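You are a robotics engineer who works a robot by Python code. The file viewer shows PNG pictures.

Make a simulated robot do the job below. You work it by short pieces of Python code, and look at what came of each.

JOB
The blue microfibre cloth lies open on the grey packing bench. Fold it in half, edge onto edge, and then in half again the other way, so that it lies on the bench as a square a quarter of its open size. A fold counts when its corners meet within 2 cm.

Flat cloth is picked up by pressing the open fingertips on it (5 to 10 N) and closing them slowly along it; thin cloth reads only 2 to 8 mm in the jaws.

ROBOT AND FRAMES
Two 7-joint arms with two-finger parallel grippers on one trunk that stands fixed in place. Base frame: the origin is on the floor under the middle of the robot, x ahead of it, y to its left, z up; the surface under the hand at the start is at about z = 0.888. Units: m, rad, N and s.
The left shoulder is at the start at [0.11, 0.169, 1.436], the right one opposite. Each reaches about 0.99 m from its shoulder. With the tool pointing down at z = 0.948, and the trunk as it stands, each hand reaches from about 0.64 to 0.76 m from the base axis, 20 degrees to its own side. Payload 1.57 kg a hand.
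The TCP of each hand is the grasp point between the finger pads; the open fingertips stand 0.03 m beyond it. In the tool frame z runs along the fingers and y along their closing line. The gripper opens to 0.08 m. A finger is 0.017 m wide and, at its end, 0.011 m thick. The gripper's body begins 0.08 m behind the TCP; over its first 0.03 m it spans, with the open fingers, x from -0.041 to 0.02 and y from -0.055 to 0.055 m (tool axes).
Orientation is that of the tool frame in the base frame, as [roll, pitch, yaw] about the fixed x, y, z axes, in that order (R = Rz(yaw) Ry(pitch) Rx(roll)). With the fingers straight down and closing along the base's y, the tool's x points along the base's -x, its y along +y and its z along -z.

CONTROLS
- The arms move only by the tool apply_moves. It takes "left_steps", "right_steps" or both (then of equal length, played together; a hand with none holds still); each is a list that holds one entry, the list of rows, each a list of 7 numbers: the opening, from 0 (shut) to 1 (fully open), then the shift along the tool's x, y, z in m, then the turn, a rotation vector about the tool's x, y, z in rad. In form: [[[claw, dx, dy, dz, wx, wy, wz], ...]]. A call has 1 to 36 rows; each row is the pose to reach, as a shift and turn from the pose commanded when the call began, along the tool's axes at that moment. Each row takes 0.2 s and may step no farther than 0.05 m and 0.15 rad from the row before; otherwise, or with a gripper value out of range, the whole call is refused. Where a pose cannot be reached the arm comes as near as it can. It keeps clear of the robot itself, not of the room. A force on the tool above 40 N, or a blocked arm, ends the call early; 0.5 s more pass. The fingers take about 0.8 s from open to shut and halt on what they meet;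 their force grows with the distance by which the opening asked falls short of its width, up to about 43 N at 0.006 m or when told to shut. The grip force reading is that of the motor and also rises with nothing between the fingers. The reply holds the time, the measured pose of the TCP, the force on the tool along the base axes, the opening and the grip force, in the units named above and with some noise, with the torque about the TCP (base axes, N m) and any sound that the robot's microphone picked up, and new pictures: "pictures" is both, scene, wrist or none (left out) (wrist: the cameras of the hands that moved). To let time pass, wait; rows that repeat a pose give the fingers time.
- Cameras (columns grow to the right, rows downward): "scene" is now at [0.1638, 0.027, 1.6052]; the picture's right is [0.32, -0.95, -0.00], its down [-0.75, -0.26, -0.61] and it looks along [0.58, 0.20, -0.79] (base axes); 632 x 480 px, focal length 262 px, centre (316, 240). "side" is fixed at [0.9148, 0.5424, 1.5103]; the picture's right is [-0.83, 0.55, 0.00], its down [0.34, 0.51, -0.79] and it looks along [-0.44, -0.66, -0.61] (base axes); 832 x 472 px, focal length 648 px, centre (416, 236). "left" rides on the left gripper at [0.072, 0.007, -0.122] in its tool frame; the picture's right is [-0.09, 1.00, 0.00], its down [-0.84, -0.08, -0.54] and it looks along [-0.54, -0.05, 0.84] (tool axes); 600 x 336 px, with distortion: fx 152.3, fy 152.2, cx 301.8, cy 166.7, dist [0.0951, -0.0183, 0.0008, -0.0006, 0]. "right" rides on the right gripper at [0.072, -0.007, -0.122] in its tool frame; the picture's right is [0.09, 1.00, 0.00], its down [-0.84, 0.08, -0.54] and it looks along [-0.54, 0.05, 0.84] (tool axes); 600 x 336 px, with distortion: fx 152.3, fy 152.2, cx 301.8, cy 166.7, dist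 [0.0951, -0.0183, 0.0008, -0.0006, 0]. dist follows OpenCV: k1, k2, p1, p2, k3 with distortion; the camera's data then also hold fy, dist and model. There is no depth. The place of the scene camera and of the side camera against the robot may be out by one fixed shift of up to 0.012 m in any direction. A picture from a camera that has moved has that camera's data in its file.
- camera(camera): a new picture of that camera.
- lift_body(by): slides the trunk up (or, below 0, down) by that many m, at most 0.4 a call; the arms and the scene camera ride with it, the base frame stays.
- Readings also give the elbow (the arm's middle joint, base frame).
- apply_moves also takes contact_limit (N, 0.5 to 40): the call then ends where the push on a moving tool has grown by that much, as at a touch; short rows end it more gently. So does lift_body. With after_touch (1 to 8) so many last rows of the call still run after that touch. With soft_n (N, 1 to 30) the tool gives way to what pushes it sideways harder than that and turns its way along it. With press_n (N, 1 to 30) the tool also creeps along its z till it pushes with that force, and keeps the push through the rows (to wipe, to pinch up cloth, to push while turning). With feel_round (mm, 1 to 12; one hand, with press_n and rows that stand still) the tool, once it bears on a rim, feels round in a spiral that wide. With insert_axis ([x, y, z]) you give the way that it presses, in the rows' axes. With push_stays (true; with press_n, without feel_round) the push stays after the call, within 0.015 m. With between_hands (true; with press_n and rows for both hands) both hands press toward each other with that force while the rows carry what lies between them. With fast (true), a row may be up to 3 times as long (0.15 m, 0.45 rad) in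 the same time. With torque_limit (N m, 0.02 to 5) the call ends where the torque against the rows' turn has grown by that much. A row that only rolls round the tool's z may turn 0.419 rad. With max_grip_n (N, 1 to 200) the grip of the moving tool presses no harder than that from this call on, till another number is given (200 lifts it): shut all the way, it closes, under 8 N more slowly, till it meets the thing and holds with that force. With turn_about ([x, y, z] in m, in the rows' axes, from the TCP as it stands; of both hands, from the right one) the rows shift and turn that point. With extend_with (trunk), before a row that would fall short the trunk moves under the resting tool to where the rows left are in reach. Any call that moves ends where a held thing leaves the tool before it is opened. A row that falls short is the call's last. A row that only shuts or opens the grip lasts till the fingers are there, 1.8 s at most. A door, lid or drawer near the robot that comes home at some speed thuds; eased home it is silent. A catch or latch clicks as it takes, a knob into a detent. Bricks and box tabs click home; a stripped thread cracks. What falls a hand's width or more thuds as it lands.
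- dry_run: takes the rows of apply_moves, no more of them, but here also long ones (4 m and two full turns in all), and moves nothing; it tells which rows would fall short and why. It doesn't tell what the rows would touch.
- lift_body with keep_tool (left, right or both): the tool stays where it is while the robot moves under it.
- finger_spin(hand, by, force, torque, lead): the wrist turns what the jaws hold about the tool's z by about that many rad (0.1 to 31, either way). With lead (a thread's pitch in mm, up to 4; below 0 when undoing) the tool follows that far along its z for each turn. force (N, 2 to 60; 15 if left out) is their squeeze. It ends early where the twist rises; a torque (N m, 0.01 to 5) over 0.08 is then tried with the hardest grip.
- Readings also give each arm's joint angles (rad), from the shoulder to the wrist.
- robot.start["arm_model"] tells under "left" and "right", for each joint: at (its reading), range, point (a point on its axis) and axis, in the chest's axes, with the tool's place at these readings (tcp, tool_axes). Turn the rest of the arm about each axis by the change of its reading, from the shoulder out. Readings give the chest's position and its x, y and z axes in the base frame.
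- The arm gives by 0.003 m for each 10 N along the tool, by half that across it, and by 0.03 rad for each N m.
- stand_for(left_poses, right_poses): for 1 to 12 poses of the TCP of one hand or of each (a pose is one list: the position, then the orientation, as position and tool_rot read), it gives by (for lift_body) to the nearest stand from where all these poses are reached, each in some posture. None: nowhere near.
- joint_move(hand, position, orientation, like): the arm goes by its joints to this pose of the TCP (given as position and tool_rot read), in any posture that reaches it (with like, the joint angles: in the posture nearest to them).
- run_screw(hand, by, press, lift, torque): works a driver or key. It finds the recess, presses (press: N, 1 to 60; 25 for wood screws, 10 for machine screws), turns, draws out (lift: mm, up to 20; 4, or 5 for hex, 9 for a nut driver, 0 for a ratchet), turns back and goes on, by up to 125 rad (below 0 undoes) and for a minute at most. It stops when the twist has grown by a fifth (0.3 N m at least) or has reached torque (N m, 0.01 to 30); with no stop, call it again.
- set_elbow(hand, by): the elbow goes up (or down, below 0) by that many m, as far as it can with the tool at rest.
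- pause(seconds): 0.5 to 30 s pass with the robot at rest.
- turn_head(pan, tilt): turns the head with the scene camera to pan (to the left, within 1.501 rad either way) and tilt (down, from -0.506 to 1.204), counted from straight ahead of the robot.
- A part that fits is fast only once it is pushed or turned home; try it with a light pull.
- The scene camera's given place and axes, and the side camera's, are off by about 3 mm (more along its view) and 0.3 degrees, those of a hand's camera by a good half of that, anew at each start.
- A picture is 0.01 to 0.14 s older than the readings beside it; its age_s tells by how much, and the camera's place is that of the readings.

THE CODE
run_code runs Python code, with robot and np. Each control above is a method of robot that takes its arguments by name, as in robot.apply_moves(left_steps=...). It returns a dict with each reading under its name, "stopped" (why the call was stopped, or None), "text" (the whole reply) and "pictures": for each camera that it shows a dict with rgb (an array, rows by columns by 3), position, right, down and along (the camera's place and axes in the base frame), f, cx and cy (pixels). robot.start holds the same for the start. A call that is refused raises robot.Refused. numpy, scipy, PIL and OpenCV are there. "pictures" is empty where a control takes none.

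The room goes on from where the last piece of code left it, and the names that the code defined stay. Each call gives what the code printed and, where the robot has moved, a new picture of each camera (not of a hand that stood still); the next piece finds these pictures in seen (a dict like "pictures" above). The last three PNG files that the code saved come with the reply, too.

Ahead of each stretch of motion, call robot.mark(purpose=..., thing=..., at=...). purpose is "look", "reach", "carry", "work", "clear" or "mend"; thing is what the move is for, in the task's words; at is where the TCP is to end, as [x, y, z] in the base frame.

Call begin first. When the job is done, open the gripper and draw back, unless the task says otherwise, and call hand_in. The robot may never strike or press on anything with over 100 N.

Request:
begin()

```text
The code runs in /workdir/runs/start0.
time_s: 0.0
left_position: [0.6717, 0.2582, 1.1262]
left_tool_rot: [-3.139, -0.001, -3.14]
left_contact_force: [-0.2, 0.4, 0.1]
left_moment: [0.04, -0.03, -0.01]
left_opening: 0.08
left_gripper_force: 0.0
left_joint angles: [0.845, 0.564, -0.45, 0.11, 0.108, -0.693, 0.11]
left_elbow: [0.4756, 0.2807, 1.3466]
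right_position: [0.6946, -0.2092, 1.1679]
right_tool_rot: [-3.141, -0.002, 3.14]
right_contact_force: [0.0, 0.2, 0.0]
right_moment: [-0.01, 0.01, -0.03]
right_opening: 0.08
right_gripper_force: 0.0
right_joint angles: [0.586, 0.632, -0.332, 0.047, 0.22, -0.668, 0.145]
right_elbow: [0.4985, -0.237, 1.3965]
trunk travel left (down, up): [-0.75, 0.14]
chest position: [0.0043, 0.0006, 1.3512]
chest axes: [[1.0, -0.0002, -0.0035], [0.0002, 1.0, -0.0002], [0.0035, 0.0002, 1.0]]
head pan, tilt: [0.33, 0.906]
at 0 s; pictures: scene, right, left, side
```

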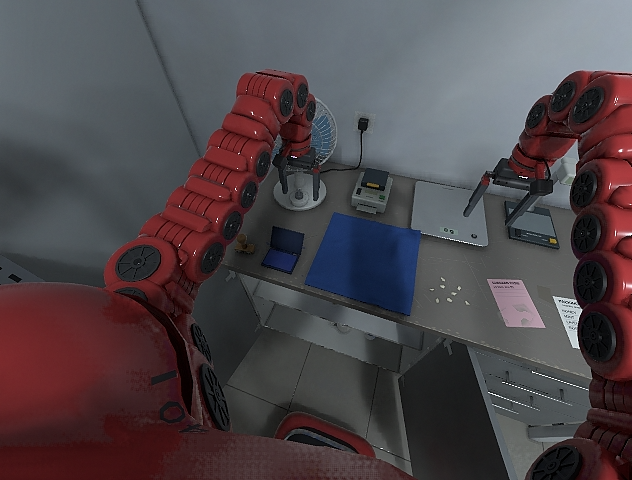

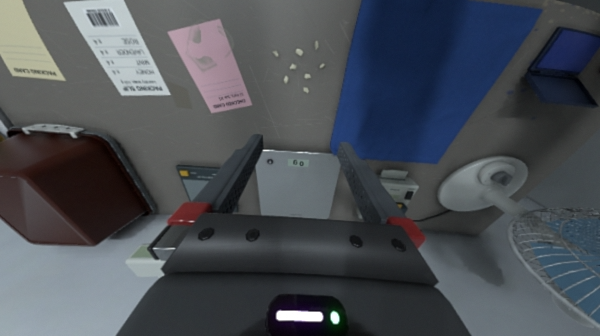

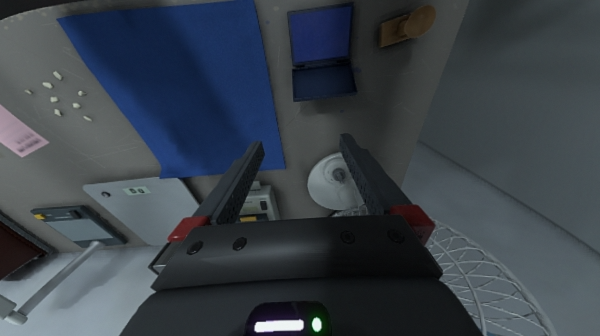

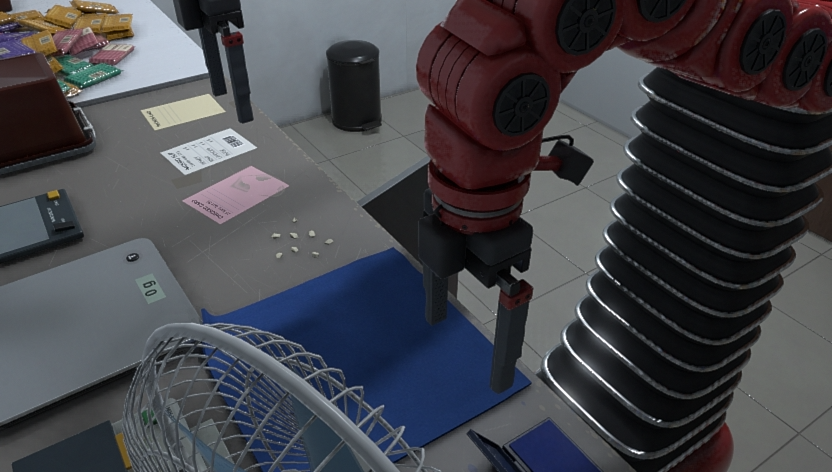

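```python
from PIL import Image
import cv2
print(robot.start.keys())
P=robot.start['pictures']
for k,v in P.items():
    print(k,{a:(b if a!='rgb' else b.shape) for a,b in v.items()})
print(robot.start['arm_model'])
print(robot.start['text'])
def crop(img,x0,y0,x1,y1,s,name,gain=1.0):
    a=np.clip(img[y0:y1,x0:x1].astype(float)*gain,0,255).astype(np.uint8)
    im=Image.fromarray(a).resize(((x1-x0)*s,(y1-y0)*s),Image.BICUBIC); im.save(name)
crop(P['scene']['rgb'],230,150,500,340,4,'a.png',1.5)
crop(P['left']['rgb'],0,0,460,240,3,'b.png',1.5)
crop(P['right']['rgb'],250,0,600,240,3,'c.png',1.5)
```

```text
dict_keys(['stopped', 'text', 'time_s', 'left_position', 'left_tool_rot', 'left_contact_force', 'left_moment', 'left_opening', 'left_gripper_force', 'left_joint angles', 'left_elbow', 'right_position', 'right_tool_rot', 'right_contact_force', 'right_moment', 'right_opening', 'right_gripper_force', 'right_joint angles', 'right_elbow', 'trunk travel left (down, up)', 'chest position', 'chest axes', 'head pan, tilt', 'pictures', 'arm_model'])
scene {'position': array([0.1638, 0.027 , 1.6052]), 'right': array([ 0.3242, -0.946 , -0.001 ]), 'down': array([-0.7467, -0.2553, -0.6142]), 'along': array([ 0.5808,  0.1999, -0.7892]), 'f': 262.2, 'cx': 316.0, 'cy': 240.0, 'age_s': 0.111, 'rgb': (480, 632, 3)}
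right {'position': array([ 0.6235, -0.2171,  1.289 ]), 'right': array([-9.02e-02,  9.96e-01,  7.00e-04]), 'down': array([0.8383, 0.0756, 0.54  ]), 'along': array([ 0.5377,  0.0493, -0.8417]), 'f': 152.3, 'cx': 301.8, 'cy': 166.7, 'fy': 152.2, 'dist': array([ 0.0951, -0.0183,  0.0008, -0.0006,  0.    ]), 'model': 'radial', 'age_s': 0.087, 'rgb': (336, 600, 3)}
left {'position': array([0.5992, 0.2651, 1.2508]), 'right': array([ 0.0883,  0.9961, -0.0021]), 'down': array([ 0.8379, -0.0733,  0.5409]), 'along': array([ 0.5386, -0.0495, -0.8411]), 'f': 152.3, 'cx': 301.8, 'cy': 166.7, 'fy': 152.2, 'dist': array([ 0.0951, -0.0183,  0.0008, -0.0006,  0.    ]), 'model': 'radial', 'age_s': 0.092, 'rgb': (336, 600, 3)}
side {'position': array([0.9148, 0.5424, 1.5103]), 'right': array([-0.8345,  0.5511,  0.    ]), 'down': array([ 0.3355,  0.5081, -0.7932]), 'along': array([-0.4371, -0.6619, -0.6089]), 'f': 648.4, 'cx': 416.0, 'cy': 236.0, 'age_s': 0.105, 'rgb': (472, 832, 3)}
{'left': {'at': [0.84456, 0.56339, -0.45117, 0.10943, 0.10856, -0.69255, 0.10908], 'range': [[-2.46091, 2.46091], [-0.41888, 0.64577], [-0.62832, 0.62832], [-0.29671, 0.64577], [-2.86234, 2.86234], [-0.68068, 0.68068], [-3.00197, 3.00197]], 'point': [[0.1049, 0.1691, 0.086], [0.1604, 0.231, -0.0722], [0.2513, 0.2956, -0.0589], [0.4726, 0.2785, -0.0044], [0.5225, 0.2731, 0.0239], [0.6629, 0.258, -0.0038], [0.6633, 0.2579, -0.0638]], 'axis': [[-0.0035, -0.0002, 1.0], [2.2432, -1.992, 0.0076], [-0.1652, -0.1785, 1.9852], [-0.2143, -3.9766, -0.3754], [-0.8665, 0.093, -0.4905], [-0.3211, -2.9828, 0.0017], [-0.006, 0.0012, 1.0]], 'slides': [False, False, False, False, False, False, False], 'tcp': [0.6642, 0.2577, -0.2188], 'tool_axes': [[-1.0, -0.0019, -0.006], [-0.0019, 1.0, -0.0012], [0.006, -0.0012, -1.0]]}, 'right':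 {'at': [0.58713, 0.63233, -0.33109, 0.04712, 0.21921, -0.66933, 0.14451], 'range': [[-2.46091, 2.46091], [-0.41888, 0.64577], [-0.62832, 0.62832], [-0.29671, 0.64577], [-2.86234, 2.86234], [-0.68068, 0.68068], [-3.00197, 3.00197]], 'point': [[0.1049, -0.1696, 0.0859], [0.1795, -0.2189, -0.0626], [0.2781, -0.2621, -0.0264], [0.4943, -0.2367, 0.0477], [0.5458, -0.2292, 0.0724], [0.6858, -0.209, 0.0379], [0.6861, -0.209, -0.0221]], 'axis': [[0.0035, 0.0002, -1.0], [-1.6618, -2.4977, -0.0063], [0.5402, -0.3547, -1.8927], [0.1898, -3.917, 0.7881], [0.8941, 0.1296, 0.4286], [0.4295, -2.9691, 0.0016], [0.0058, 0.0003, -1.0]], 'slides': [False, False, False, False, False, False, False], 'tcp': [0.687, -0.2089, -0.1771], 'tool_axes': [[-1.0, 0.001, -0.0058], [0.001, 1.0, 0.0003], [0.0058, 0.0003, -1.0]]}}
time_s: 0.0
left_position: [0.6717, 0.2582, 1.1262]
left_tool_rot: [-3.139, -0.001, -3.14]
left_contact_force: [-0.2, 0.4, 0.1]
left_moment: [0.04, -0.03, -0.01]
left_opening: 0.08
left_gripper_force: 0.0
left_joint angles: [0.845, 0.564, -0.45, 0.11, 0.108, -0.693, 0.11]
left_elbow: [0.4756, 0.2807, 1.3466]
right_position: [0.6946, -0.2092, 1.1679]
right_tool_rot: [-3.141, -0.002, 3.14]
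right_contact_force: [0.0, 0.2, 0.0]
right_moment: [-0.01, 0.01, -0.03]
right_opening: 0.08
right_gripper_force: 0.0
right_joint angles: [0.586, 0.632, -0.332, 0.047, 0.22, -0.668, 0.145]
right_elbow: [0.4985, -0.237, 1.3965]
trunk travel left (down, up): [-0.75, 0.14]
chest position: [0.0043, 0.0006, 1.3512]
chest axes: [[1.0, -0.0002, -0.0035], [0.0002, 1.0, -0.0002], [0.0035, 0.0002, 1.0]]
head pan, tilt: [0.33, 0.906]
at 0 s; pictures: a.png, b.png, c.png
```

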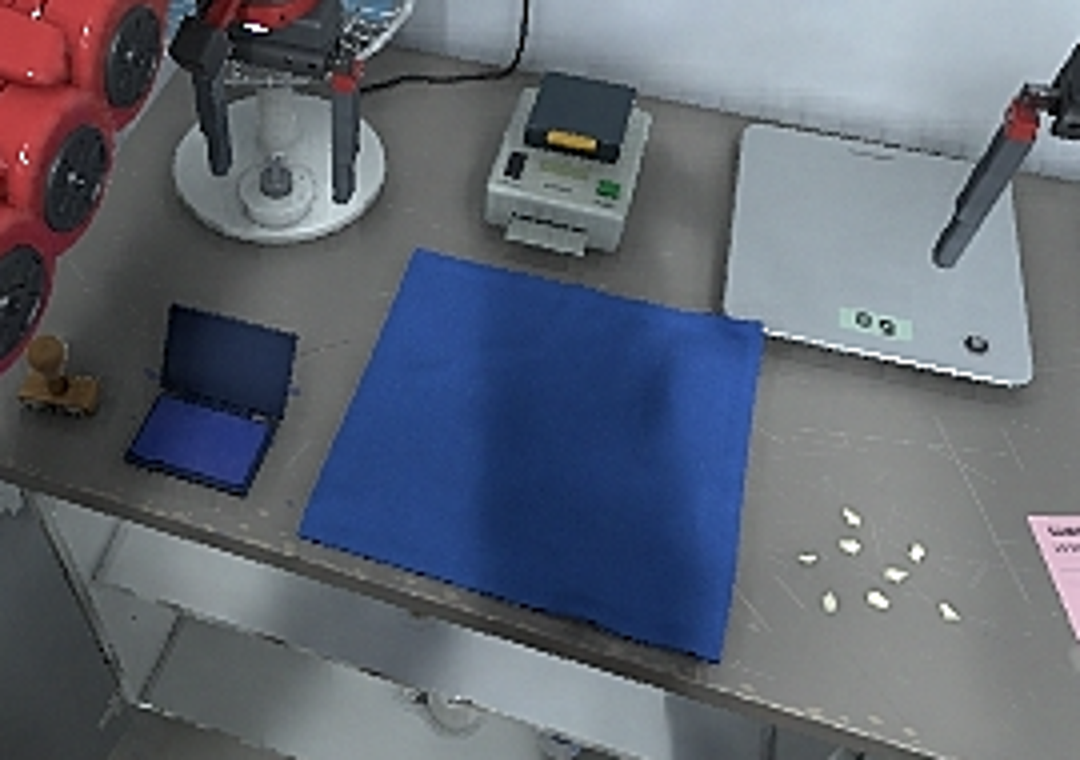

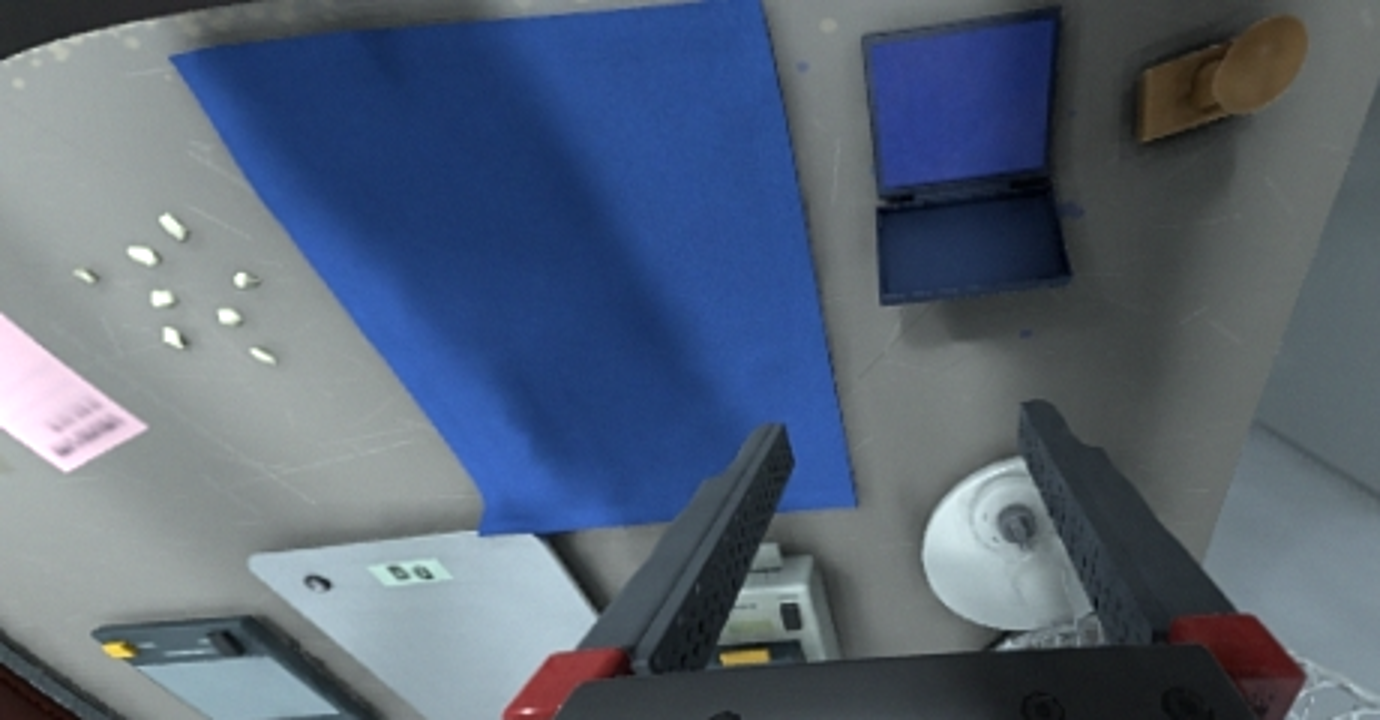

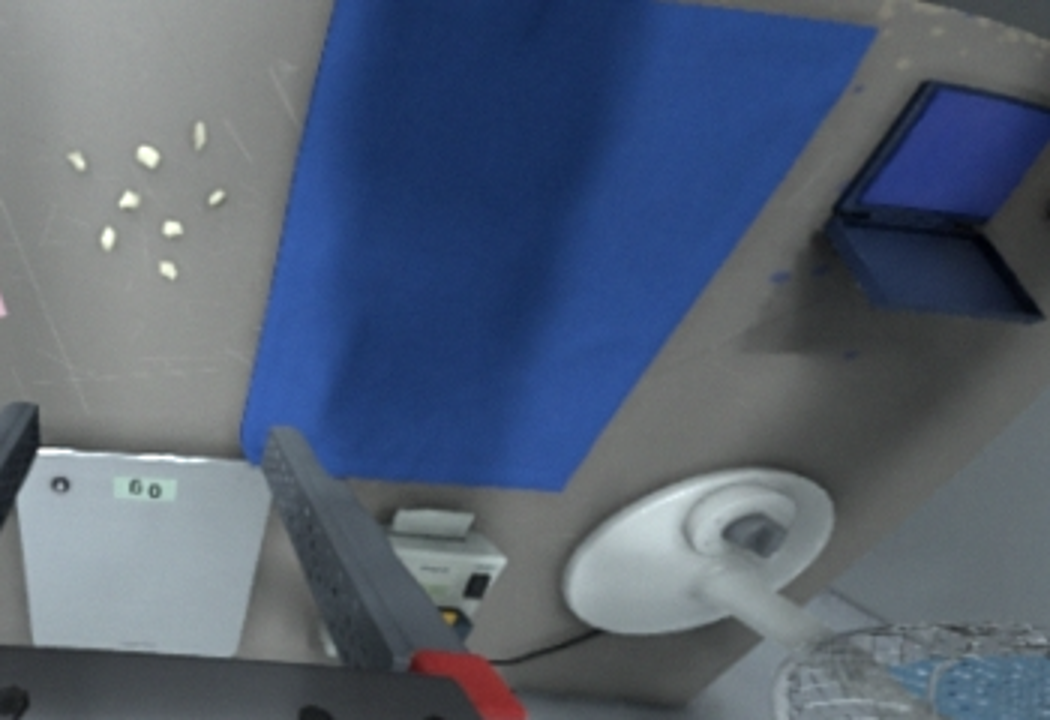

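```python
def ray(c,u,v):
    if 'dist' in c:
        K=np.array([[c['f'],0,c['cx']],[0,c['fy'],c['cy']],[0,0,1]])
        p=cv2.undistortPointsIter(np.array([[[u,v]]],float),K,np.array(c['dist']),None,None,(3,100,1e-9))[0,0]
        x,y=p
    else:
        x=(u-c['cx'])/c['f'];y=(v-c['cy'])/c['f']
    d=np.array(c['along'])+x*np.array(c['right'])+y*np.array(c['down'])
    return np.array(c['position']),d/np.linalg.norm(d)
def onz(c,u,v,z=0.889):
    o,d=ray(c,u,v); return o+d*(z-o[2])/d[2]
def tri(obs):
    A=np.zeros((3,3));b=np.zeros(3);R=[]
    for c,u,v in obs:
        o,d=ray(c,u,v);M=np.eye(3)-np.outer(d,d);A+=M;b+=M@o;R.append((o,M))
    p=np.linalg.solve(A,b)
    return p,[round(float(np.linalg.norm(M@(p-o))),4) for o,M in R]
def proj(c,p):
    q=np.array(p)-np.array(c['position']);x=q@c['right']/(q@c['along']);y=q@c['down']/(q@c['along'])
    if 'dist' in c:
        k1,k2,p1,p2,k3=c['dist'];r2=x*x+y*y;s=1+k1*r2+k2*r2*r2
        x,y=x*s+2*p1*x*y+p2*(r2+2*x*x),y*s+p1*(r2+2*y*y)+2*p2*x*y
    return np.array([c['cx']+c['f']*x,c['cy']+c.get('fy',c['f'])*y])
np.set_printoptions(precision=4,suppress=True)
S,L,Rr,D=P['scene'],P['left'],P['right'],P['side']
def sc(u,v): return (S,230+u/4-.5,150+v/4-.5)
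def le(u,v): return (L,u/3-.5,v/3-.5)
def ri(u,v): return (Rr,250+u/3-.5,v/3-.5)
pts={'FL':[sc(417,249),le(857,506),ri(562,491)],
'NL':[sc(299,536),ri(879,29),(D,531,382)],
'NR':[sc(720,662),le(170,57),(D,394,248)],
'FR':[sc(763,322),le(478,536),(D,202,309)],
'scaleNR':[sc(1030,383),le(247,560),(D,150,238)],
'btn':[sc(976,344),le(318,583),ri(60,485),(D,133,257)],
'pea':[sc(830,602),le(173,227),ri(199,135),(D,329,242)],
'lidR':[sc(298,335),le(881,303),ri(875,310)],
'lidL':[sc(174,305),le(1071,279),ri(1042,320)],
'padNR':[sc(245,493),le(864,37),ri(929,83)],
}
for k,o in pts.items():
    print(k,tri(o),[onz(*x)[:2] for x in o])
crop(D['rgb'],100,200,600,472,3,'a.png',1.5)
```

```text
FL (array([0.8313, 0.1925, 0.8932]), [0.0064, 0.0048, 0.0022]) [array([0.8405, 0.1888]), array([0.8317, 0.1963]), array([0.8312, 0.1971])]
NL (array([0.5162, 0.1889, 0.8946]), [0.0025, 0.0014, 0.0017]) [array([0.5194, 0.1877]), array([0.5141, 0.1966]), array([0.5128, 0.1876])]
NR (array([ 0.5156, -0.1248,  0.8929]), [0.0051, 0.0037, 0.0018]) [array([ 0.522 , -0.1292]), array([ 0.5117, -0.1262]), array([ 0.5137, -0.1263])]
FR (array([ 0.8126, -0.1176,  0.9259]), [0.0048, 0.0031, 0.0019]) [array([ 0.8538, -0.1286]), array([ 0.8338, -0.1561]), array([ 0.8045, -0.1575])]
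scaleNR (array([ 0.8267, -0.3308,  0.9123]), [0.0075, 0.0033, 0.0053]) [array([ 0.8578, -0.3499]), array([ 0.8411, -0.3648]), array([ 0.8196, -0.3584])]
btn (array([ 0.8565, -0.2907,  0.9138]), [0.0059, 0.0024, 0.0037, 0.0002]) [array([ 0.8884, -0.3075]), array([ 0.8737, -0.3266]), array([ 0.8679, -0.2931]), array([ 0.8541, -0.325 ])]
pea (array([ 0.5893, -0.1944,  0.8914]), [0.0055, 0.0028, 0.0027, 0.0021]) [array([ 0.5946, -0.2002]), array([ 0.5871, -0.1944]), array([ 0.5877, -0.1919]), array([ 0.5901, -0.1947])]
lidR (array([0.6525, 0.2407, 0.9536]), [0.0051, 0.0062, 0.0014]) [array([0.7057, 0.2583]), array([0.6582, 0.2403]), array([0.6597, 0.328 ])]
lidL (array([0.6487, 0.3485, 0.9567]), [0.0056, 0.0065, 0.0012]) [array([0.7023, 0.3767]), array([0.656 , 0.3748]), array([0.6545, 0.4612])]
padNR (array([0.534 , 0.2429, 0.8956]), [0.0052, 0.0065, 0.0019]) [array([0.5413, 0.2413]), array([0.5281, 0.2473]), array([0.5338, 0.2482])]
at 0 s; pictures: a.png
```

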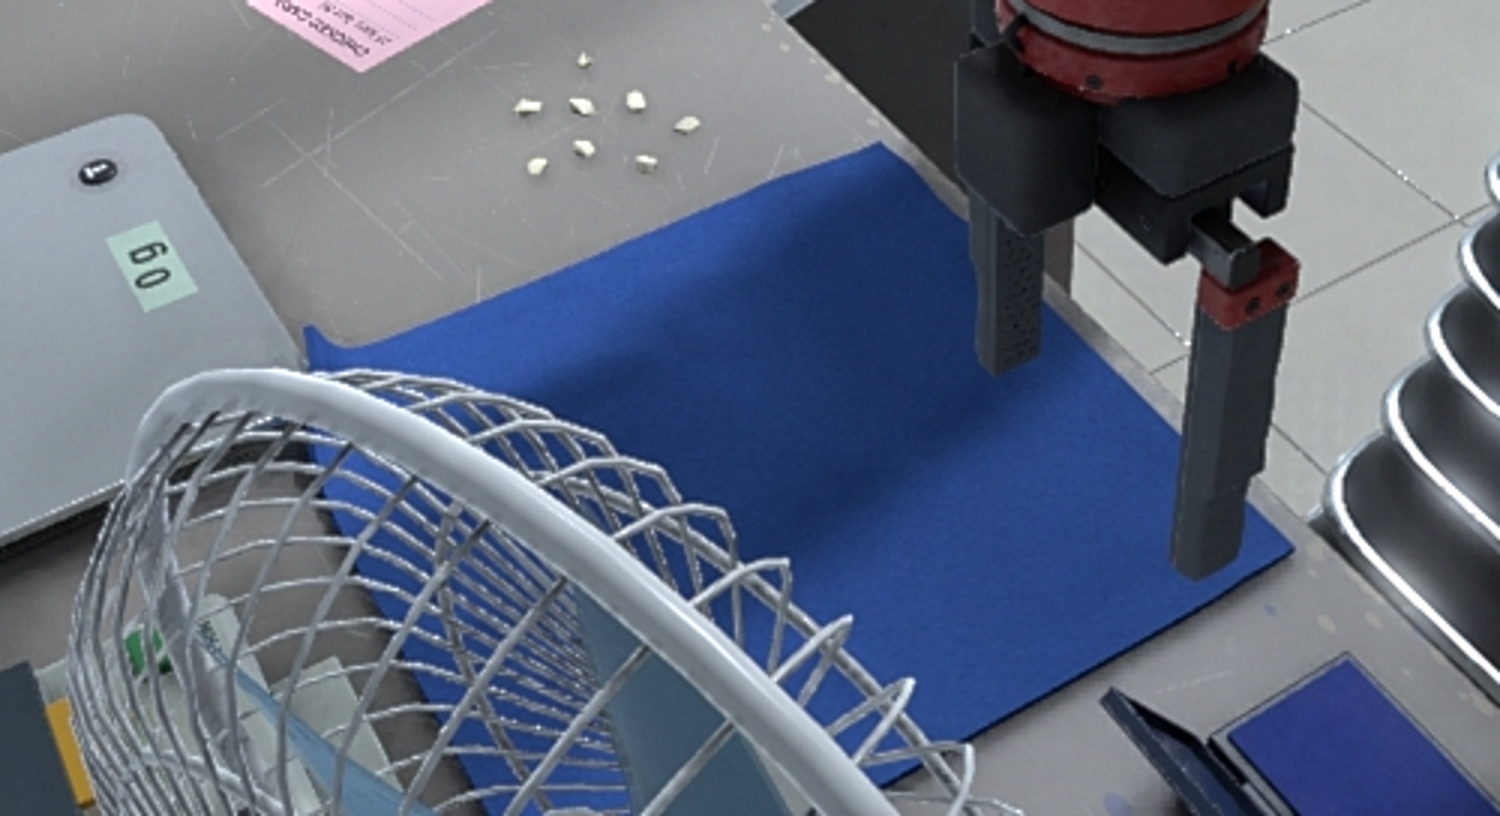

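```python
from scipy.spatial.transform import Rotation as Rot
from scipy.optimize import least_squares
def Rof(rpy): return Rot.from_euler('xyz',rpy).as_matrix()
def rpyof(R): return Rot.from_matrix(R).as_euler('xyz')
R0=np.diag([-1.,1,-1])
def ori(yaw=0,px=0,py=0):
    # yaw about z, then lean: px>0 fingers point toward +x, py>0 fingers point toward +y (deg)
    v=np.radians([py,-px,0.])
    return Rot.from_rotvec(v).as_matrix()@Rot.from_euler('z',yaw,degrees=True).as_matrix()@R0
def pose(p,R): return [float(x) for x in list(p)+list(rpyof(R))]
for x in (0.50,0.53,0.56,0.6,0.68,0.78,0.81):
    for yl,yr in ((0.16,-0.09),):
        out=[]
        for h,y in (('left',yl),('right',yr)):
            r=robot.stand_for(**{h+'_poses':[pose([x,y,0.92],ori())]})
            out.append(r['text'][:200])
        print(x,out)
```

```text
0.5 ['by: 0.0', 'by: 0.0']
0.53 ['by: 0.0', 'by: 0.0']
0.56 ['by: 0.0', 'by: 0.0']
0.6 ['by: 0.0', 'by: 0.0']
0.68 ['by: -0.1', 'by: -0.1']
0.78 ['by: None', 'by: None']
0.81 ['by: None', 'by: None']
at 0 s; pictures: scene, side
```

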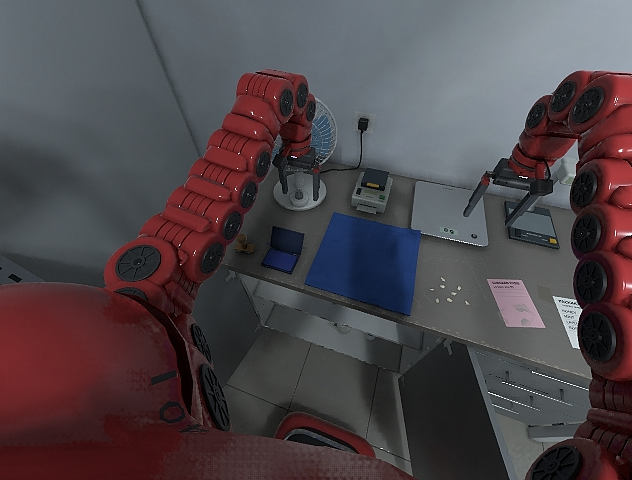

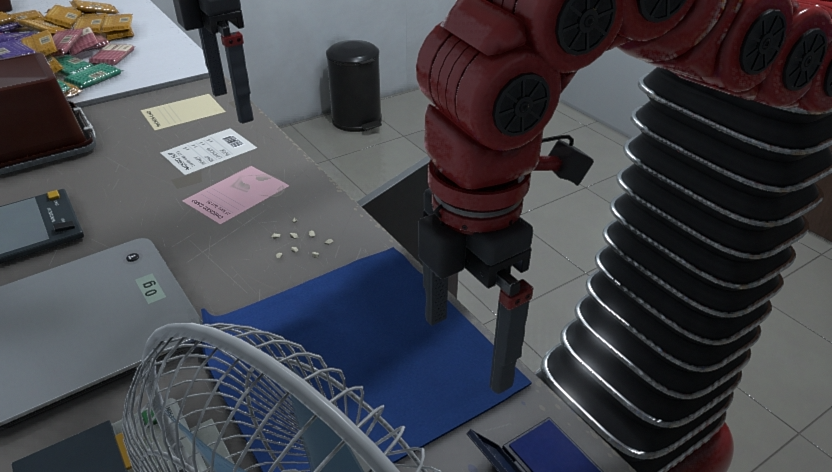

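```python
AM=robot.start['arm_model']
CH=np.array(robot.start['chest position']); CA=np.array(robot.start['chest axes']).T
def rv(v):
    t=np.linalg.norm(v)
    if t<1e-12: return np.eye(3)
    k=v/t;K=np.array([[0,-k[2],k[1]],[k[2],0,-k[0]],[-k[1],k[0],0]])
    return np.eye(3)+np.sin(t)*K+(1-np.cos(t))*K@K
def fk(h,q,dz=0,allp=False):
    m=AM[h];R=np.eye(3);t=np.zeros(3);pts=[]
    for i in range(7):
        p=np.array(m['point'][i]);pts.append(R@p+t)
        Ri=rv(np.array(m['axis'][i])*(q[i]-m['at'][i]))
        t=t+R@(p-Ri@p);R=R@Ri
    p=R@np.array(m['tcp'])+t;Rt=R@np.array(m['tool_axes']).T
    o=CH+[0,0,dz]
    if allp: return [CA@x+o for x in pts+[p]]
    return CA@p+o,CA@Rt
for h in ('left','right'):
    print(fk(h,robot.start[h+'_joint angles'])[0],robot.start[h+'_position'])
def ik(h,p,R,dz=0,q0=None,n=1,reg=1e-3,marg=0.0):
    rg=np.array(AM[h]['range']);lo,hi=rg[:,0]+marg,rg[:,1]-marg;best=None
    rs=np.random.RandomState(0)
    for k in range(n):
        qi=np.array(q0 if q0 is not None else AM[h]['at']) if k==0 else rs.uniform(lo,hi)*np.array([.4,1,1,1,.5,1,.5])
        qi=np.clip(qi,lo+1e-4,hi-1e-4)
        def f(q):
            a,b=fk(h,q,dz);return np.r_[a-p,0.2*Rot.from_matrix(b@R.T).as_rotvec(),reg*(q-qi)]
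        s=least_squares(f,qi,bounds=(lo,hi),max_nfev=40)
        e=np.linalg.norm(s.fun[:6])
        if best is None or e<best[0]: best=(e,s.x)
        if e<1e-3:break
    return best
import time
t=time.time()
for dz in (0,-0.1,-0.2,-0.3):
    print('dz',dz)
    for x in (0.52,0.58,0.66,0.74,0.81):
        s=''
        for px in (-30,-15,0,15,30,45):
            e,q=ik('left',np.array([x,0.16,0.92]),ori(0,px),dz)
            s+=' %4d'%(e*1000)
        print(x,s)
print(time.time()-t)
```

```text
[0.6683 0.2596 1.1312] [0.6717, 0.2582, 1.1262]
[ 0.6912 -0.2068  1.1711] [0.6946, -0.2092, 1.1679]
dz 0
0.52     0    0    0    9    0    0
0.58     1    0    0    0   36    0
0.66    49   10    0    0    4   37
0.74   100   62   25    0    0    0
0.81   147  110   73   38    7    0
dz -0.1
0.52     0    0    5   31   47   73
0.58     0    0    0    0   10   24
0.66    43    1    0    0    0    0
0.74    91   51   13    0    0    5
0.81   137   99   61   24    0    0
dz -0.2
0.52     3   24   62  101  139  127
0.58    10    0   22   61  100   87
0.66    53   10    0    8   45   51
0.74    97   55   14    0    0   13
0.81   139   99   61   23    0    0
dz -0.3
0.52    78   96   96  109  130  156
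0.58    70   60   61   65   89  120
0.66    81   41   15    9   36   76
0.74   116   73   31    0    0   26
0.81   154  113   73   35    0    0
5.256556510925293
at 0 s; pictures: none, as the robot has not moved
```

```python
def avg(cam,n=6):
    ims=[]
    for i in range(n):
        c=robot.camera(camera=cam)['pictures'][cam]; ims.append(c['rgb'].astype(float))
    c=dict(c); c['rgb']=np.mean(ims,0); return c
A={k:avg(k,5) for k in ('side','left','right','scene')}
crop(A['side']['rgb'],180,280,300,370,10,'a.png',2.0)
crop(A['left']['rgb'],30,0,300,190,5,'b.png',2.0)
crop(A['scene']['rgb'],290,200,440,330,8,'c.png',2.0)
for nm,o in {'edge1':le(0,62),'edge2':le(340,0),'e3':ri(915,0),'e4':ri(1050,42),'e5':sc(720,680),'e6':sc(300,556),'e7':(D,100+900/3,200+140/3),'e8':(D,100+1330/3,200+530/3)}.items(): print(nm,onz(*o,z=0.888))
```

```text
edge1 [ 0.4965 -0.233   0.888 ]
edge2 [ 0.498  -0.0208  0.888 ]
e3 [0.4993 0.2089 0.888 ]
e4 [0.4995 0.3171 0.888 ]
e5 [ 0.5093 -0.1309  0.888 ]
e6 [0.5042 0.1813 0.888 ]
e7 [ 0.5036 -0.1251  0.888 ]
e8 [0.4939 0.1891 0.888 ]
at 0 s; pictures: a.png, b.png, c.png
```

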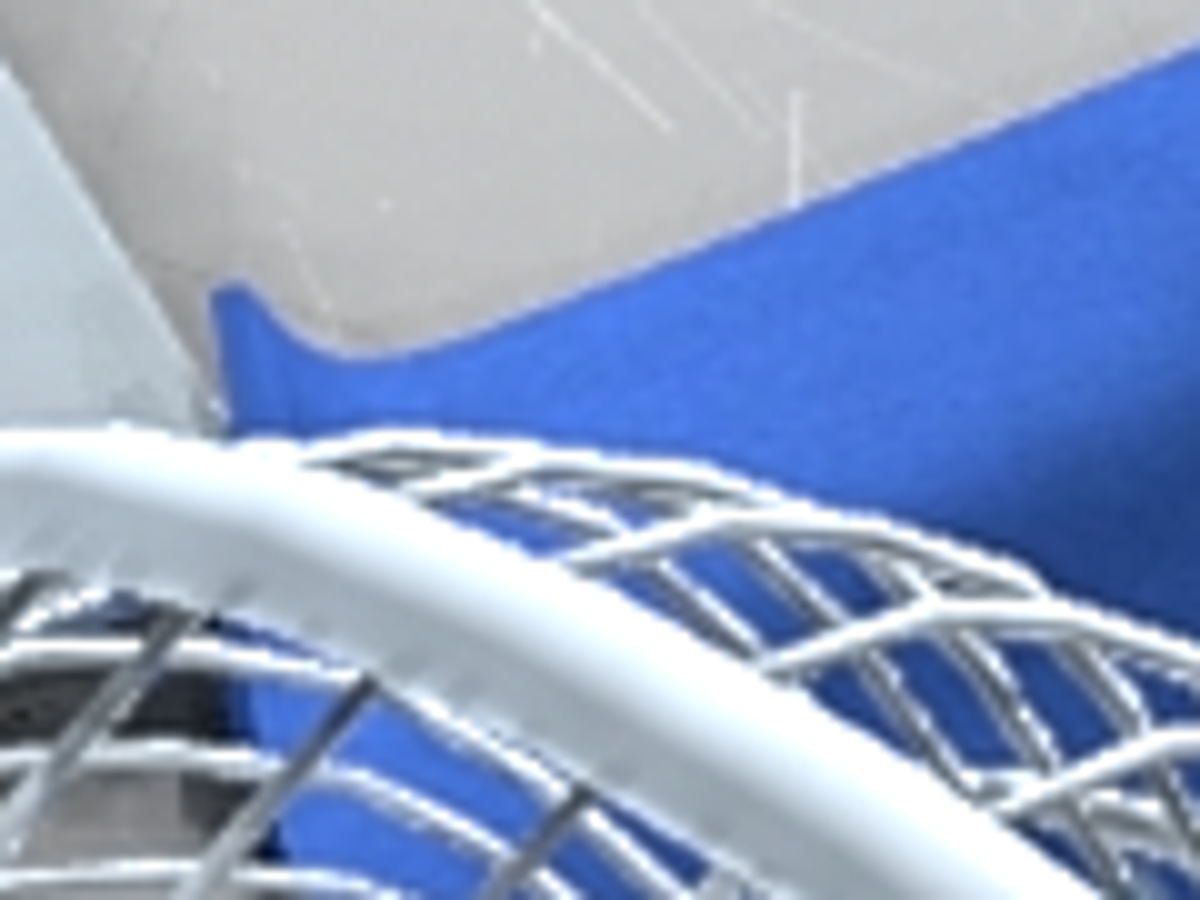

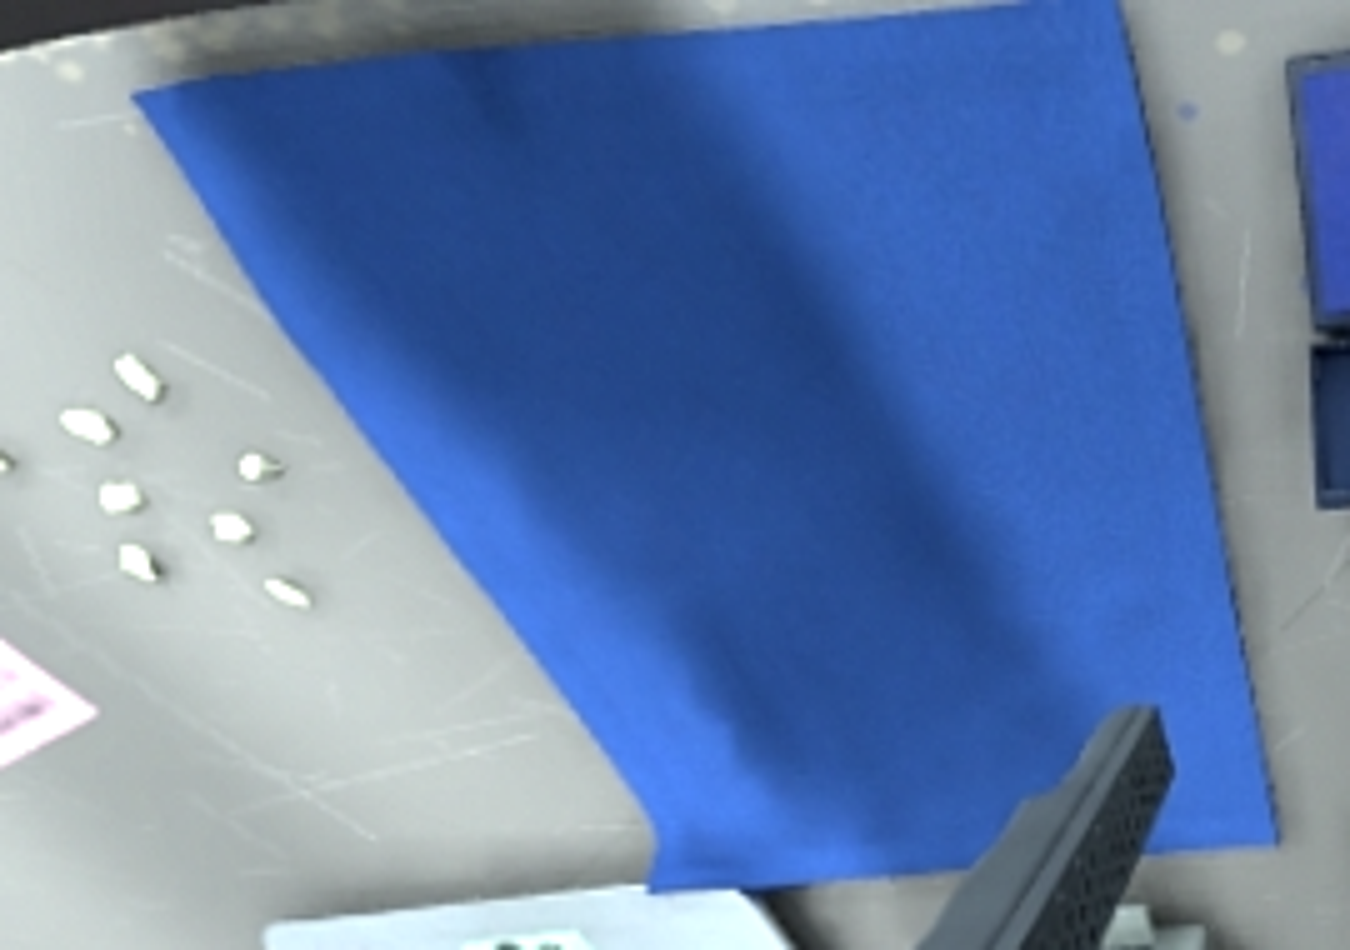

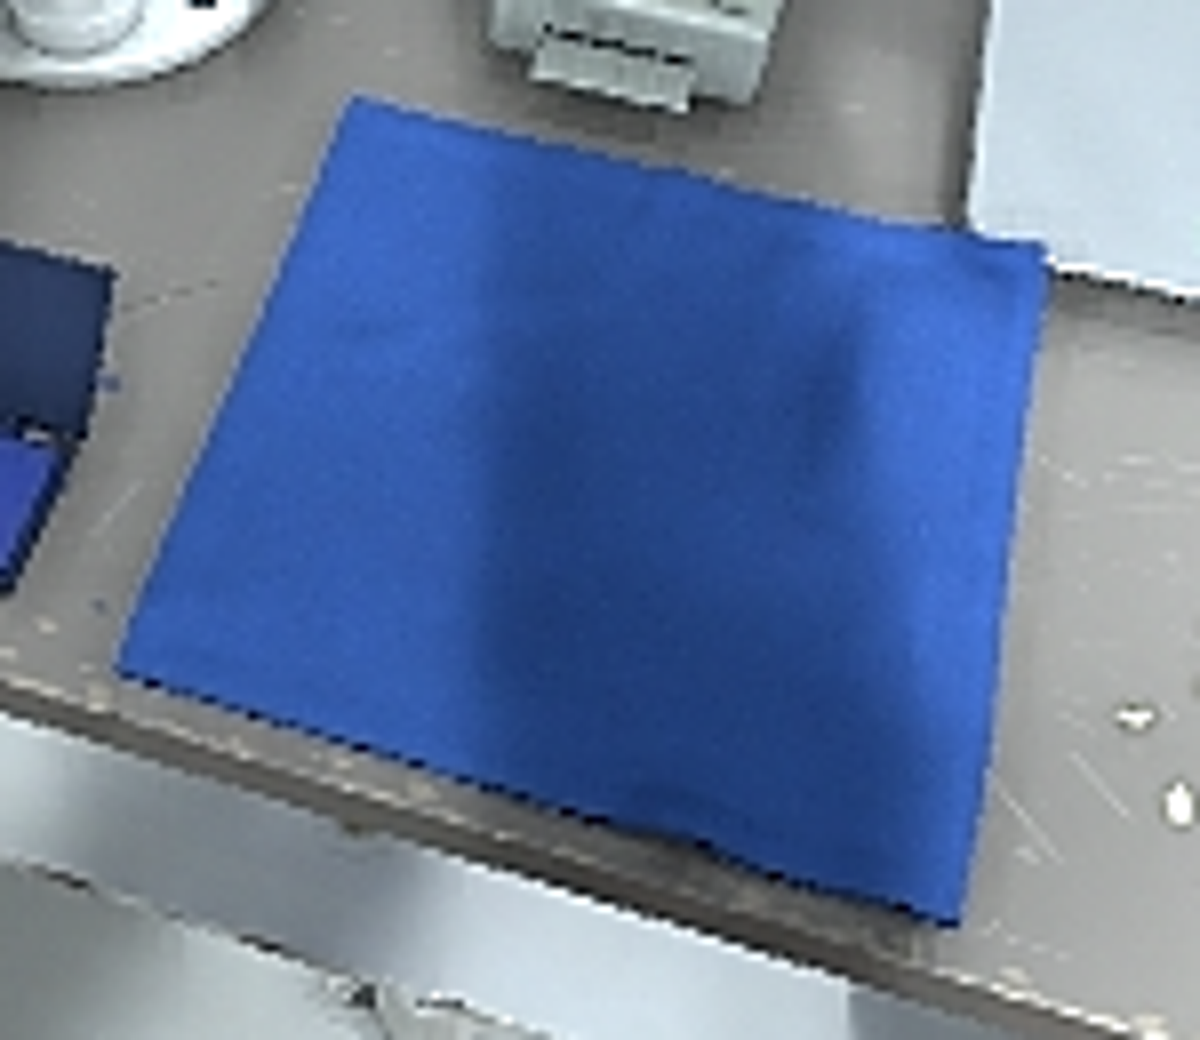

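```python
for h,y in (('left',0.16),('right',-0.095)):
  for dz in (0.07,0,-0.07):
    print(h,'dz',dz,' lean -30..60')
    for x,z in ((0.51,0.91),(0.51,1.0),(0.51,1.09),(0.56,1.09),(0.62,1.03),(0.66,0.92),(0.70,0.92),(0.74,0.92)):
        s='';q0=None;res={}
        e,qc=ik(h,np.array([x,y,z]),ori(0,0),dz);res[0]=e
        for seq in ((15,30,45,60),(-15,-30)):
            q=qc
            for px in seq:
                e,q=ik(h,np.array([x,y,z]),ori(0,px),dz,q0=q);res[px]=e
        print((x,z),' '.join('%4d'%(res[k]*1000) for k in sorted(res)),np.round(qc,2))
```

```text
left dz 0.07  lean -30..60
(0.51, 0.91)    0    0    0   26   69   65   73 [ 0.61  0.42 -0.5  -0.2  -0.43 -0.21  0.71]
(0.51, 1.0)    0    0    0    8   12    0    0 [ 0.77  0.55 -0.62 -0.2   0.1  -0.26  0.4 ]
(0.51, 1.09)    0    0   10   37   54   81   20 [ 0.42  0.65 -0.33 -0.3   0.34 -0.25 -0.05]
(0.56, 1.09)    0    0    0    9   21   41   36 [ 0.53  0.65 -0.41 -0.22  0.33 -0.32  0.06]
(0.62, 1.03)   20    0    0    0   14    0    0 [ 0.75  0.5  -0.54 -0.04 -0.07 -0.46  0.35]
(0.66, 0.92)   64   26    0    0    0    0   14 [ 0.43  0.35 -0.3   0.09 -0.28 -0.51  0.13]
(0.7, 0.92)   89   51   14    0    0    0    0 [ 0.12  0.35 -0.07  0.15 -0.06 -0.54 -0.01]
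(0.74, 0.92)  115   77   41    7    0    0    0 [ 0.12  0.35 -0.07  0.15 -0.06 -0.51 -0.01]
left dz 0  lean -30..60
(0.51, 0.91)    0    0    0   16    0    0    0 [ 0.72  0.52 -0.59 -0.21 -0.03 -0.24  0.47]
(0.51, 1.0)    0    0    0   21   45    2   12 [ 0.55  0.65 -0.45 -0.29  0.45 -0.23 -0.04]
(0.51, 1.09)    0   24   63  101  106  114  129 [ 0.94  0.65 -0.63 -0.03  0.44 -0.59  0.3 ]
(0.56, 1.09)    0    0   32   70   78   77   85 [ 0.94  0.65 -0.63 -0.01  0.4  -0.58  0.32]
(0.62, 1.03)   20    0    0    5    0    0    2 [ 0.81  0.58 -0.57 -0.03  0.15 -0.5   0.32]
(0.66, 0.92)   49   10    0    0    4   37   10 [ 0.6   0.42 -0.43  0.05 -0.24 -0.52  0.24]
(0.7, 0.92)   74   36    0    0    0    6    2 [ 0.24  0.39 -0.17  0.15 -0.13 -0.6   0.04]
(0.74, 0.92)  100   62   25    0    0    0    0 [ 0.11  0.4  -0.07  0.15 -0.05 -0.57 -0.  ]
left dz -0.07  lean -30..60
(0.51, 0.91)    0    0    0    7   39    0    2 [ 0.79  0.64 -0.63 -0.22  0.46 -0.28  0.14]
(0.51, 1.0)    0   18   57   92   90  102   34 [ 0.91  0.65 -0.63 -0.07  0.42 -0.53  0.26]
(0.51, 1.09)   25   56   77  108  144  180  216 [ 1.05  0.65 -0.63  0.05  0.56 -0.68  0.38]
(0.56, 1.09)   14   32   41   73  111  150  165 [ 1.03  0.65 -0.63  0.08  0.49 -0.68  0.41]
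(0.62, 1.03)   28    0    0   32   68   50   35 [ 0.9   0.64 -0.6   0.01  0.32 -0.58  0.34]
(0.66, 0.92)   43    1    0    0    0    0    0 [ 0.66  0.49 -0.47  0.03 -0.09 -0.54  0.28]
(0.7, 0.92)   67   27    0    0    0   26    0 [ 0.45  0.45 -0.32  0.12 -0.14 -0.62  0.14]
(0.74, 0.92)   92   53   15    0    0    0    0 [ 0.11  0.44 -0.07  0.15 -0.03 -0.63  0.01]
right dz 0.07  lean -30..60
(0.51, 0.91)    0    0    0   23   61   61   80 [ 0.35  0.45 -0.44 -0.22 -0.32 -0.19  0.78]
(0.51, 1.0)    0    0    0    9   20    0    0 [ 0.46  0.57 -0.54 -0.25  0.21 -0.22  0.44]
(0.51, 1.09)    0    0   22   48   65   92   11 [ 0.22  0.65 -0.32 -0.3   0.33 -0.26  0.14]
(0.56, 1.09)    0    0    0   22   36   53   38 [ 0.08  0.65 -0.17 -0.28  0.17 -0.26  0.13]
(0.62, 1.03)   16    0    0    0   15    0    0 [ 0.56  0.53 -0.51 -0.07  0.02 -0.43  0.46]
(0.66, 0.92)   61   23    0    0    0    0    0 [ 0.26  0.39 -0.27  0.04 -0.2  -0.47  0.27]
(0.7, 0.92)   86   48   12    0    0    0    0 [-0.03  0.37 -0.05  0.14 -0.04 -0.53  0.11]
(0.74, 0.92)  111   74   38    4    0    0    0 [-0.02  0.37 -0.05  0.14 -0.04 -0.51  0.1 ]
right dz 0  lean -30..60
(0.51, 0.91)    0    0    0   14    2    0    0 [ 0.42  0.54 -0.51 -0.25  0.08 -0.2   0.52]
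(0.51, 1.0)    0    0    9   32   54    0    5 [ 0.33  0.65 -0.42 -0.3   0.43 -0.24  0.13]
(0.51, 1.09)    0   28   67  106  116  131  151 [ 0.77  0.65 -0.63 -0.02  0.46 -0.61  0.5 ]
(0.56, 1.09)    0    0   36   75  112  104  127 [ 0.78  0.65 -0.63  0.    0.41 -0.6   0.5 ]
(0.62, 1.03)   14    0    0   15   10    8   11 [ 0.5   0.63 -0.47 -0.12  0.26 -0.43  0.35]
(0.66, 0.92)   45    6    0    0    3   32    9 [ 0.36  0.47 -0.35 -0.02 -0.11 -0.46  0.35]
(0.7, 0.92)   70   32    0    0    0    4    4 [ 0.19  0.42 -0.21  0.1  -0.13 -0.57  0.2 ]
(0.74, 0.92)   96   58   21    0    0    0    0 [-0.02  0.41 -0.05  0.14 -0.03 -0.57  0.11]
right dz -0.07  lean -30..60
(0.51, 0.91)    0    0    0   16   49    0    0 [ 0.45  0.65 -0.52 -0.28  0.5  -0.23  0.17]
(0.51, 1.0)    0   23   62  100  101  122  148 [ 0.74  0.65 -0.63 -0.06  0.44 -0.56  0.46]
(0.51, 1.09)   39   58   80  112  148  185  222 [ 0.88  0.65 -0.63  0.06  0.59 -0.68  0.57]
(0.56, 1.09)   21   37   45   76  114  153  192 [ 0.88  0.65 -0.63  0.08  0.51 -0.68  0.58]
(0.62, 1.03)   21    0    0   37   75   75   98 [ 0.79  0.65 -0.62  0.03  0.35 -0.59  0.51]
(0.66, 0.92)   37    0    0    0    0   43    0 [ 0.44  0.54 -0.41 -0.04  0.03 -0.48  0.37]
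(0.7, 0.92)   62   22    0    0    0   26   46 [ 0.32  0.49 -0.31  0.06 -0.07 -0.57  0.29]
(0.74, 0.92)   87   48   10    0    0    0    0 [-0.02  0.46 -0.05  0.14 -0.02 -0.62  0.11]
at 0 s; pictures: none, as the robot has not moved
```

```python
def bluemask(img):
    a=img.astype(float);return (a[...,2]-a[...,0])/(a.sum(-1)+15)
c=A['side'];m=bluemask(c['rgb'])
prof=[]
for u in range(202,300,3):
    col=m[270:322,u];i=np.argmax(col>0.16);v=270+i-1+(0.16-col[i-1])/(col[i]-col[i-1])
    o,d=ray(c,u,v);p=o+d*(-0.123-o[1])/d[1];prof.append(p)
print(np.array(prof)[:,[0,2]].T)
st={'r':robot.start}
def cur(h):
    r=st['r'];return np.array(r[h+'_position']),Rof(r[h+'_tool_rot'])
CMD={h:cur(h) for h in ('left','right')}
def rows_of(h,path,base=None):
    p0,Rb=base or CMD[h]
    return [[float(g)]+[float(x) for x in Rb.T@(np.array(p)-p0)]+[float(x) for x in Rot.from_matrix(Rb.T@R).as_rotvec()] for g,p,R in path]
def smooth(n):
    t=np.arange(1,n+1)/n; return 0.5*t+0.5*(3*t*t-2*t**3)
def seg(a,b,n,s=None):
    s=smooth(n) if s is None else s
    w=Rot.from_matrix(b[2]@a[2].T).as_rotvec()
    return [(a[0]+(b[0]-a[0])*t,np.array(a[1])+(np.array(b[1])-np.array(a[1]))*t,rv(w*t)@a[2]) for t in s]
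def show(r):
    st['r']=r
    print('stopped',r['stopped'],'t',r.get('time_s'))
    for h in ('left','right'):
        if h+'_position' in r: print(h,r[h+'_position'],r[h+'_tool_rot'],'F',r[h+'_contact_force'],'M',r[h+'_moment'],'open',r[h+'_opening'],r[h+'_gripper_force'],'q',r[h+'_joint angles'])
def go(left=None,right=None,dry=False,**kw):
    a={}
    if left: a['left_steps']=[rows_of('left',left)]
    if right: a['right_steps']=[rows_of('right',right)]
    if dry:
        r=robot.dry_run(**a);print(r['text']);return r
    r=robot.apply_moves(**a,**kw);show(r)
    for h,pa in (('left',left),('right',right)):
        if pa: CMD[h]=(np.array(pa[-1][1]),pa[-1][2])
    return r
RL=ori(-90);RR=ori(90)
pl=seg((1,*CMD['left']),(0.66,[0.545,0.179,0.958],RL),15)
pr=seg((1,*CMD['right']),(0.66,[0.545,-0.113,0.958],RR),15)
go(pl,pr,dry=True)
for h,pa in (('left',pl),('right',pr)):
    q=None
    for g,p,R in pa[2::3]:
        e,q=ik(h,p,R,0,q0=q);print(h,round(e*1000),q)
```

```text
[[0.8098 0.8064 0.8038 0.8008 0.7974 0.7937 0.7898 0.7858 0.7817 0.7776
  0.7733 0.7692 0.7649 0.7606 0.7564 0.7521 0.7478 0.7434 0.739  0.7347
  0.7302 0.7258 0.7214 0.7169 0.7125 0.7079 0.7034 0.6989 0.6943 0.6897
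  0.6851 0.6805 0.6758]
 [0.9206 0.9174 0.9103 0.9049 0.9013 0.8993 0.898  0.8972 0.8967 0.8964
  0.8964 0.8961 0.8964 0.8961 0.8958 0.8958 0.8956 0.8956 0.8958 0.8955
  0.8957 0.8956 0.8958 0.8959 0.8956 0.8956 0.8955 0.8954 0.8958 0.8959
  0.8957 0.8958 0.896 ]]
left hand would fall short: row 6, 7, 8, 9, 10, 11, 12, 13, 14, 15 (row 6: joint 3, 6 at its end (1 is at the shoulder); short by 0.018 m and 0.122 rad; the last pose is in reach with the trunk moved by 0.05 m; with extend_with the robot looks for a place from which the rows are in reach)
right hand would fall short: row 6, 7, 8, 9, 10, 11, 12, 13, 14, 15 (row 6: joint 3, 6 at its end (1 is at the shoulder); short by 0.005 m and 0.035 rad; the last pose is in reach with the trunk moved by 0.05 m; with extend_with the robot looks for a place from which the rows are in reach)
left 0 [ 0.927   0.5623 -0.5237  0.08    0.1105 -0.6492 -0.0793]
left 0 [ 1.0339  0.5635 -0.6214  0.0395  0.1172 -0.589  -0.3601]
left 0 [ 0.9817  0.5998 -0.6283 -0.0592  0.221  -0.4701 -0.7486]
left 0 [ 0.9094  0.5915 -0.6283 -0.1212  0.2121 -0.3861 -1.077 ]
left 0 [ 0.8611  0.5713 -0.6282 -0.1524  0.1607 -0.3371 -1.2642]
right 0 [ 0.7052  0.633  -0.4344  0.0248  0.2608 -0.626  -0.0211]
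right 0 [ 0.8639  0.625  -0.5795  0.0146  0.2821 -0.5827 -0.2615]
right 0 [ 0.8414  0.6449 -0.6283 -0.0692  0.3492 -0.4737 -0.6396]
right 0 [ 0.7397  0.6292 -0.6283 -0.1401  0.333  -0.3778 -0.9759]
right 0 [ 0.6775  0.5989 -0.6282 -0.1707  0.2602 -0.3249 -1.148 ]
at 0 s; pictures: scene, side
```

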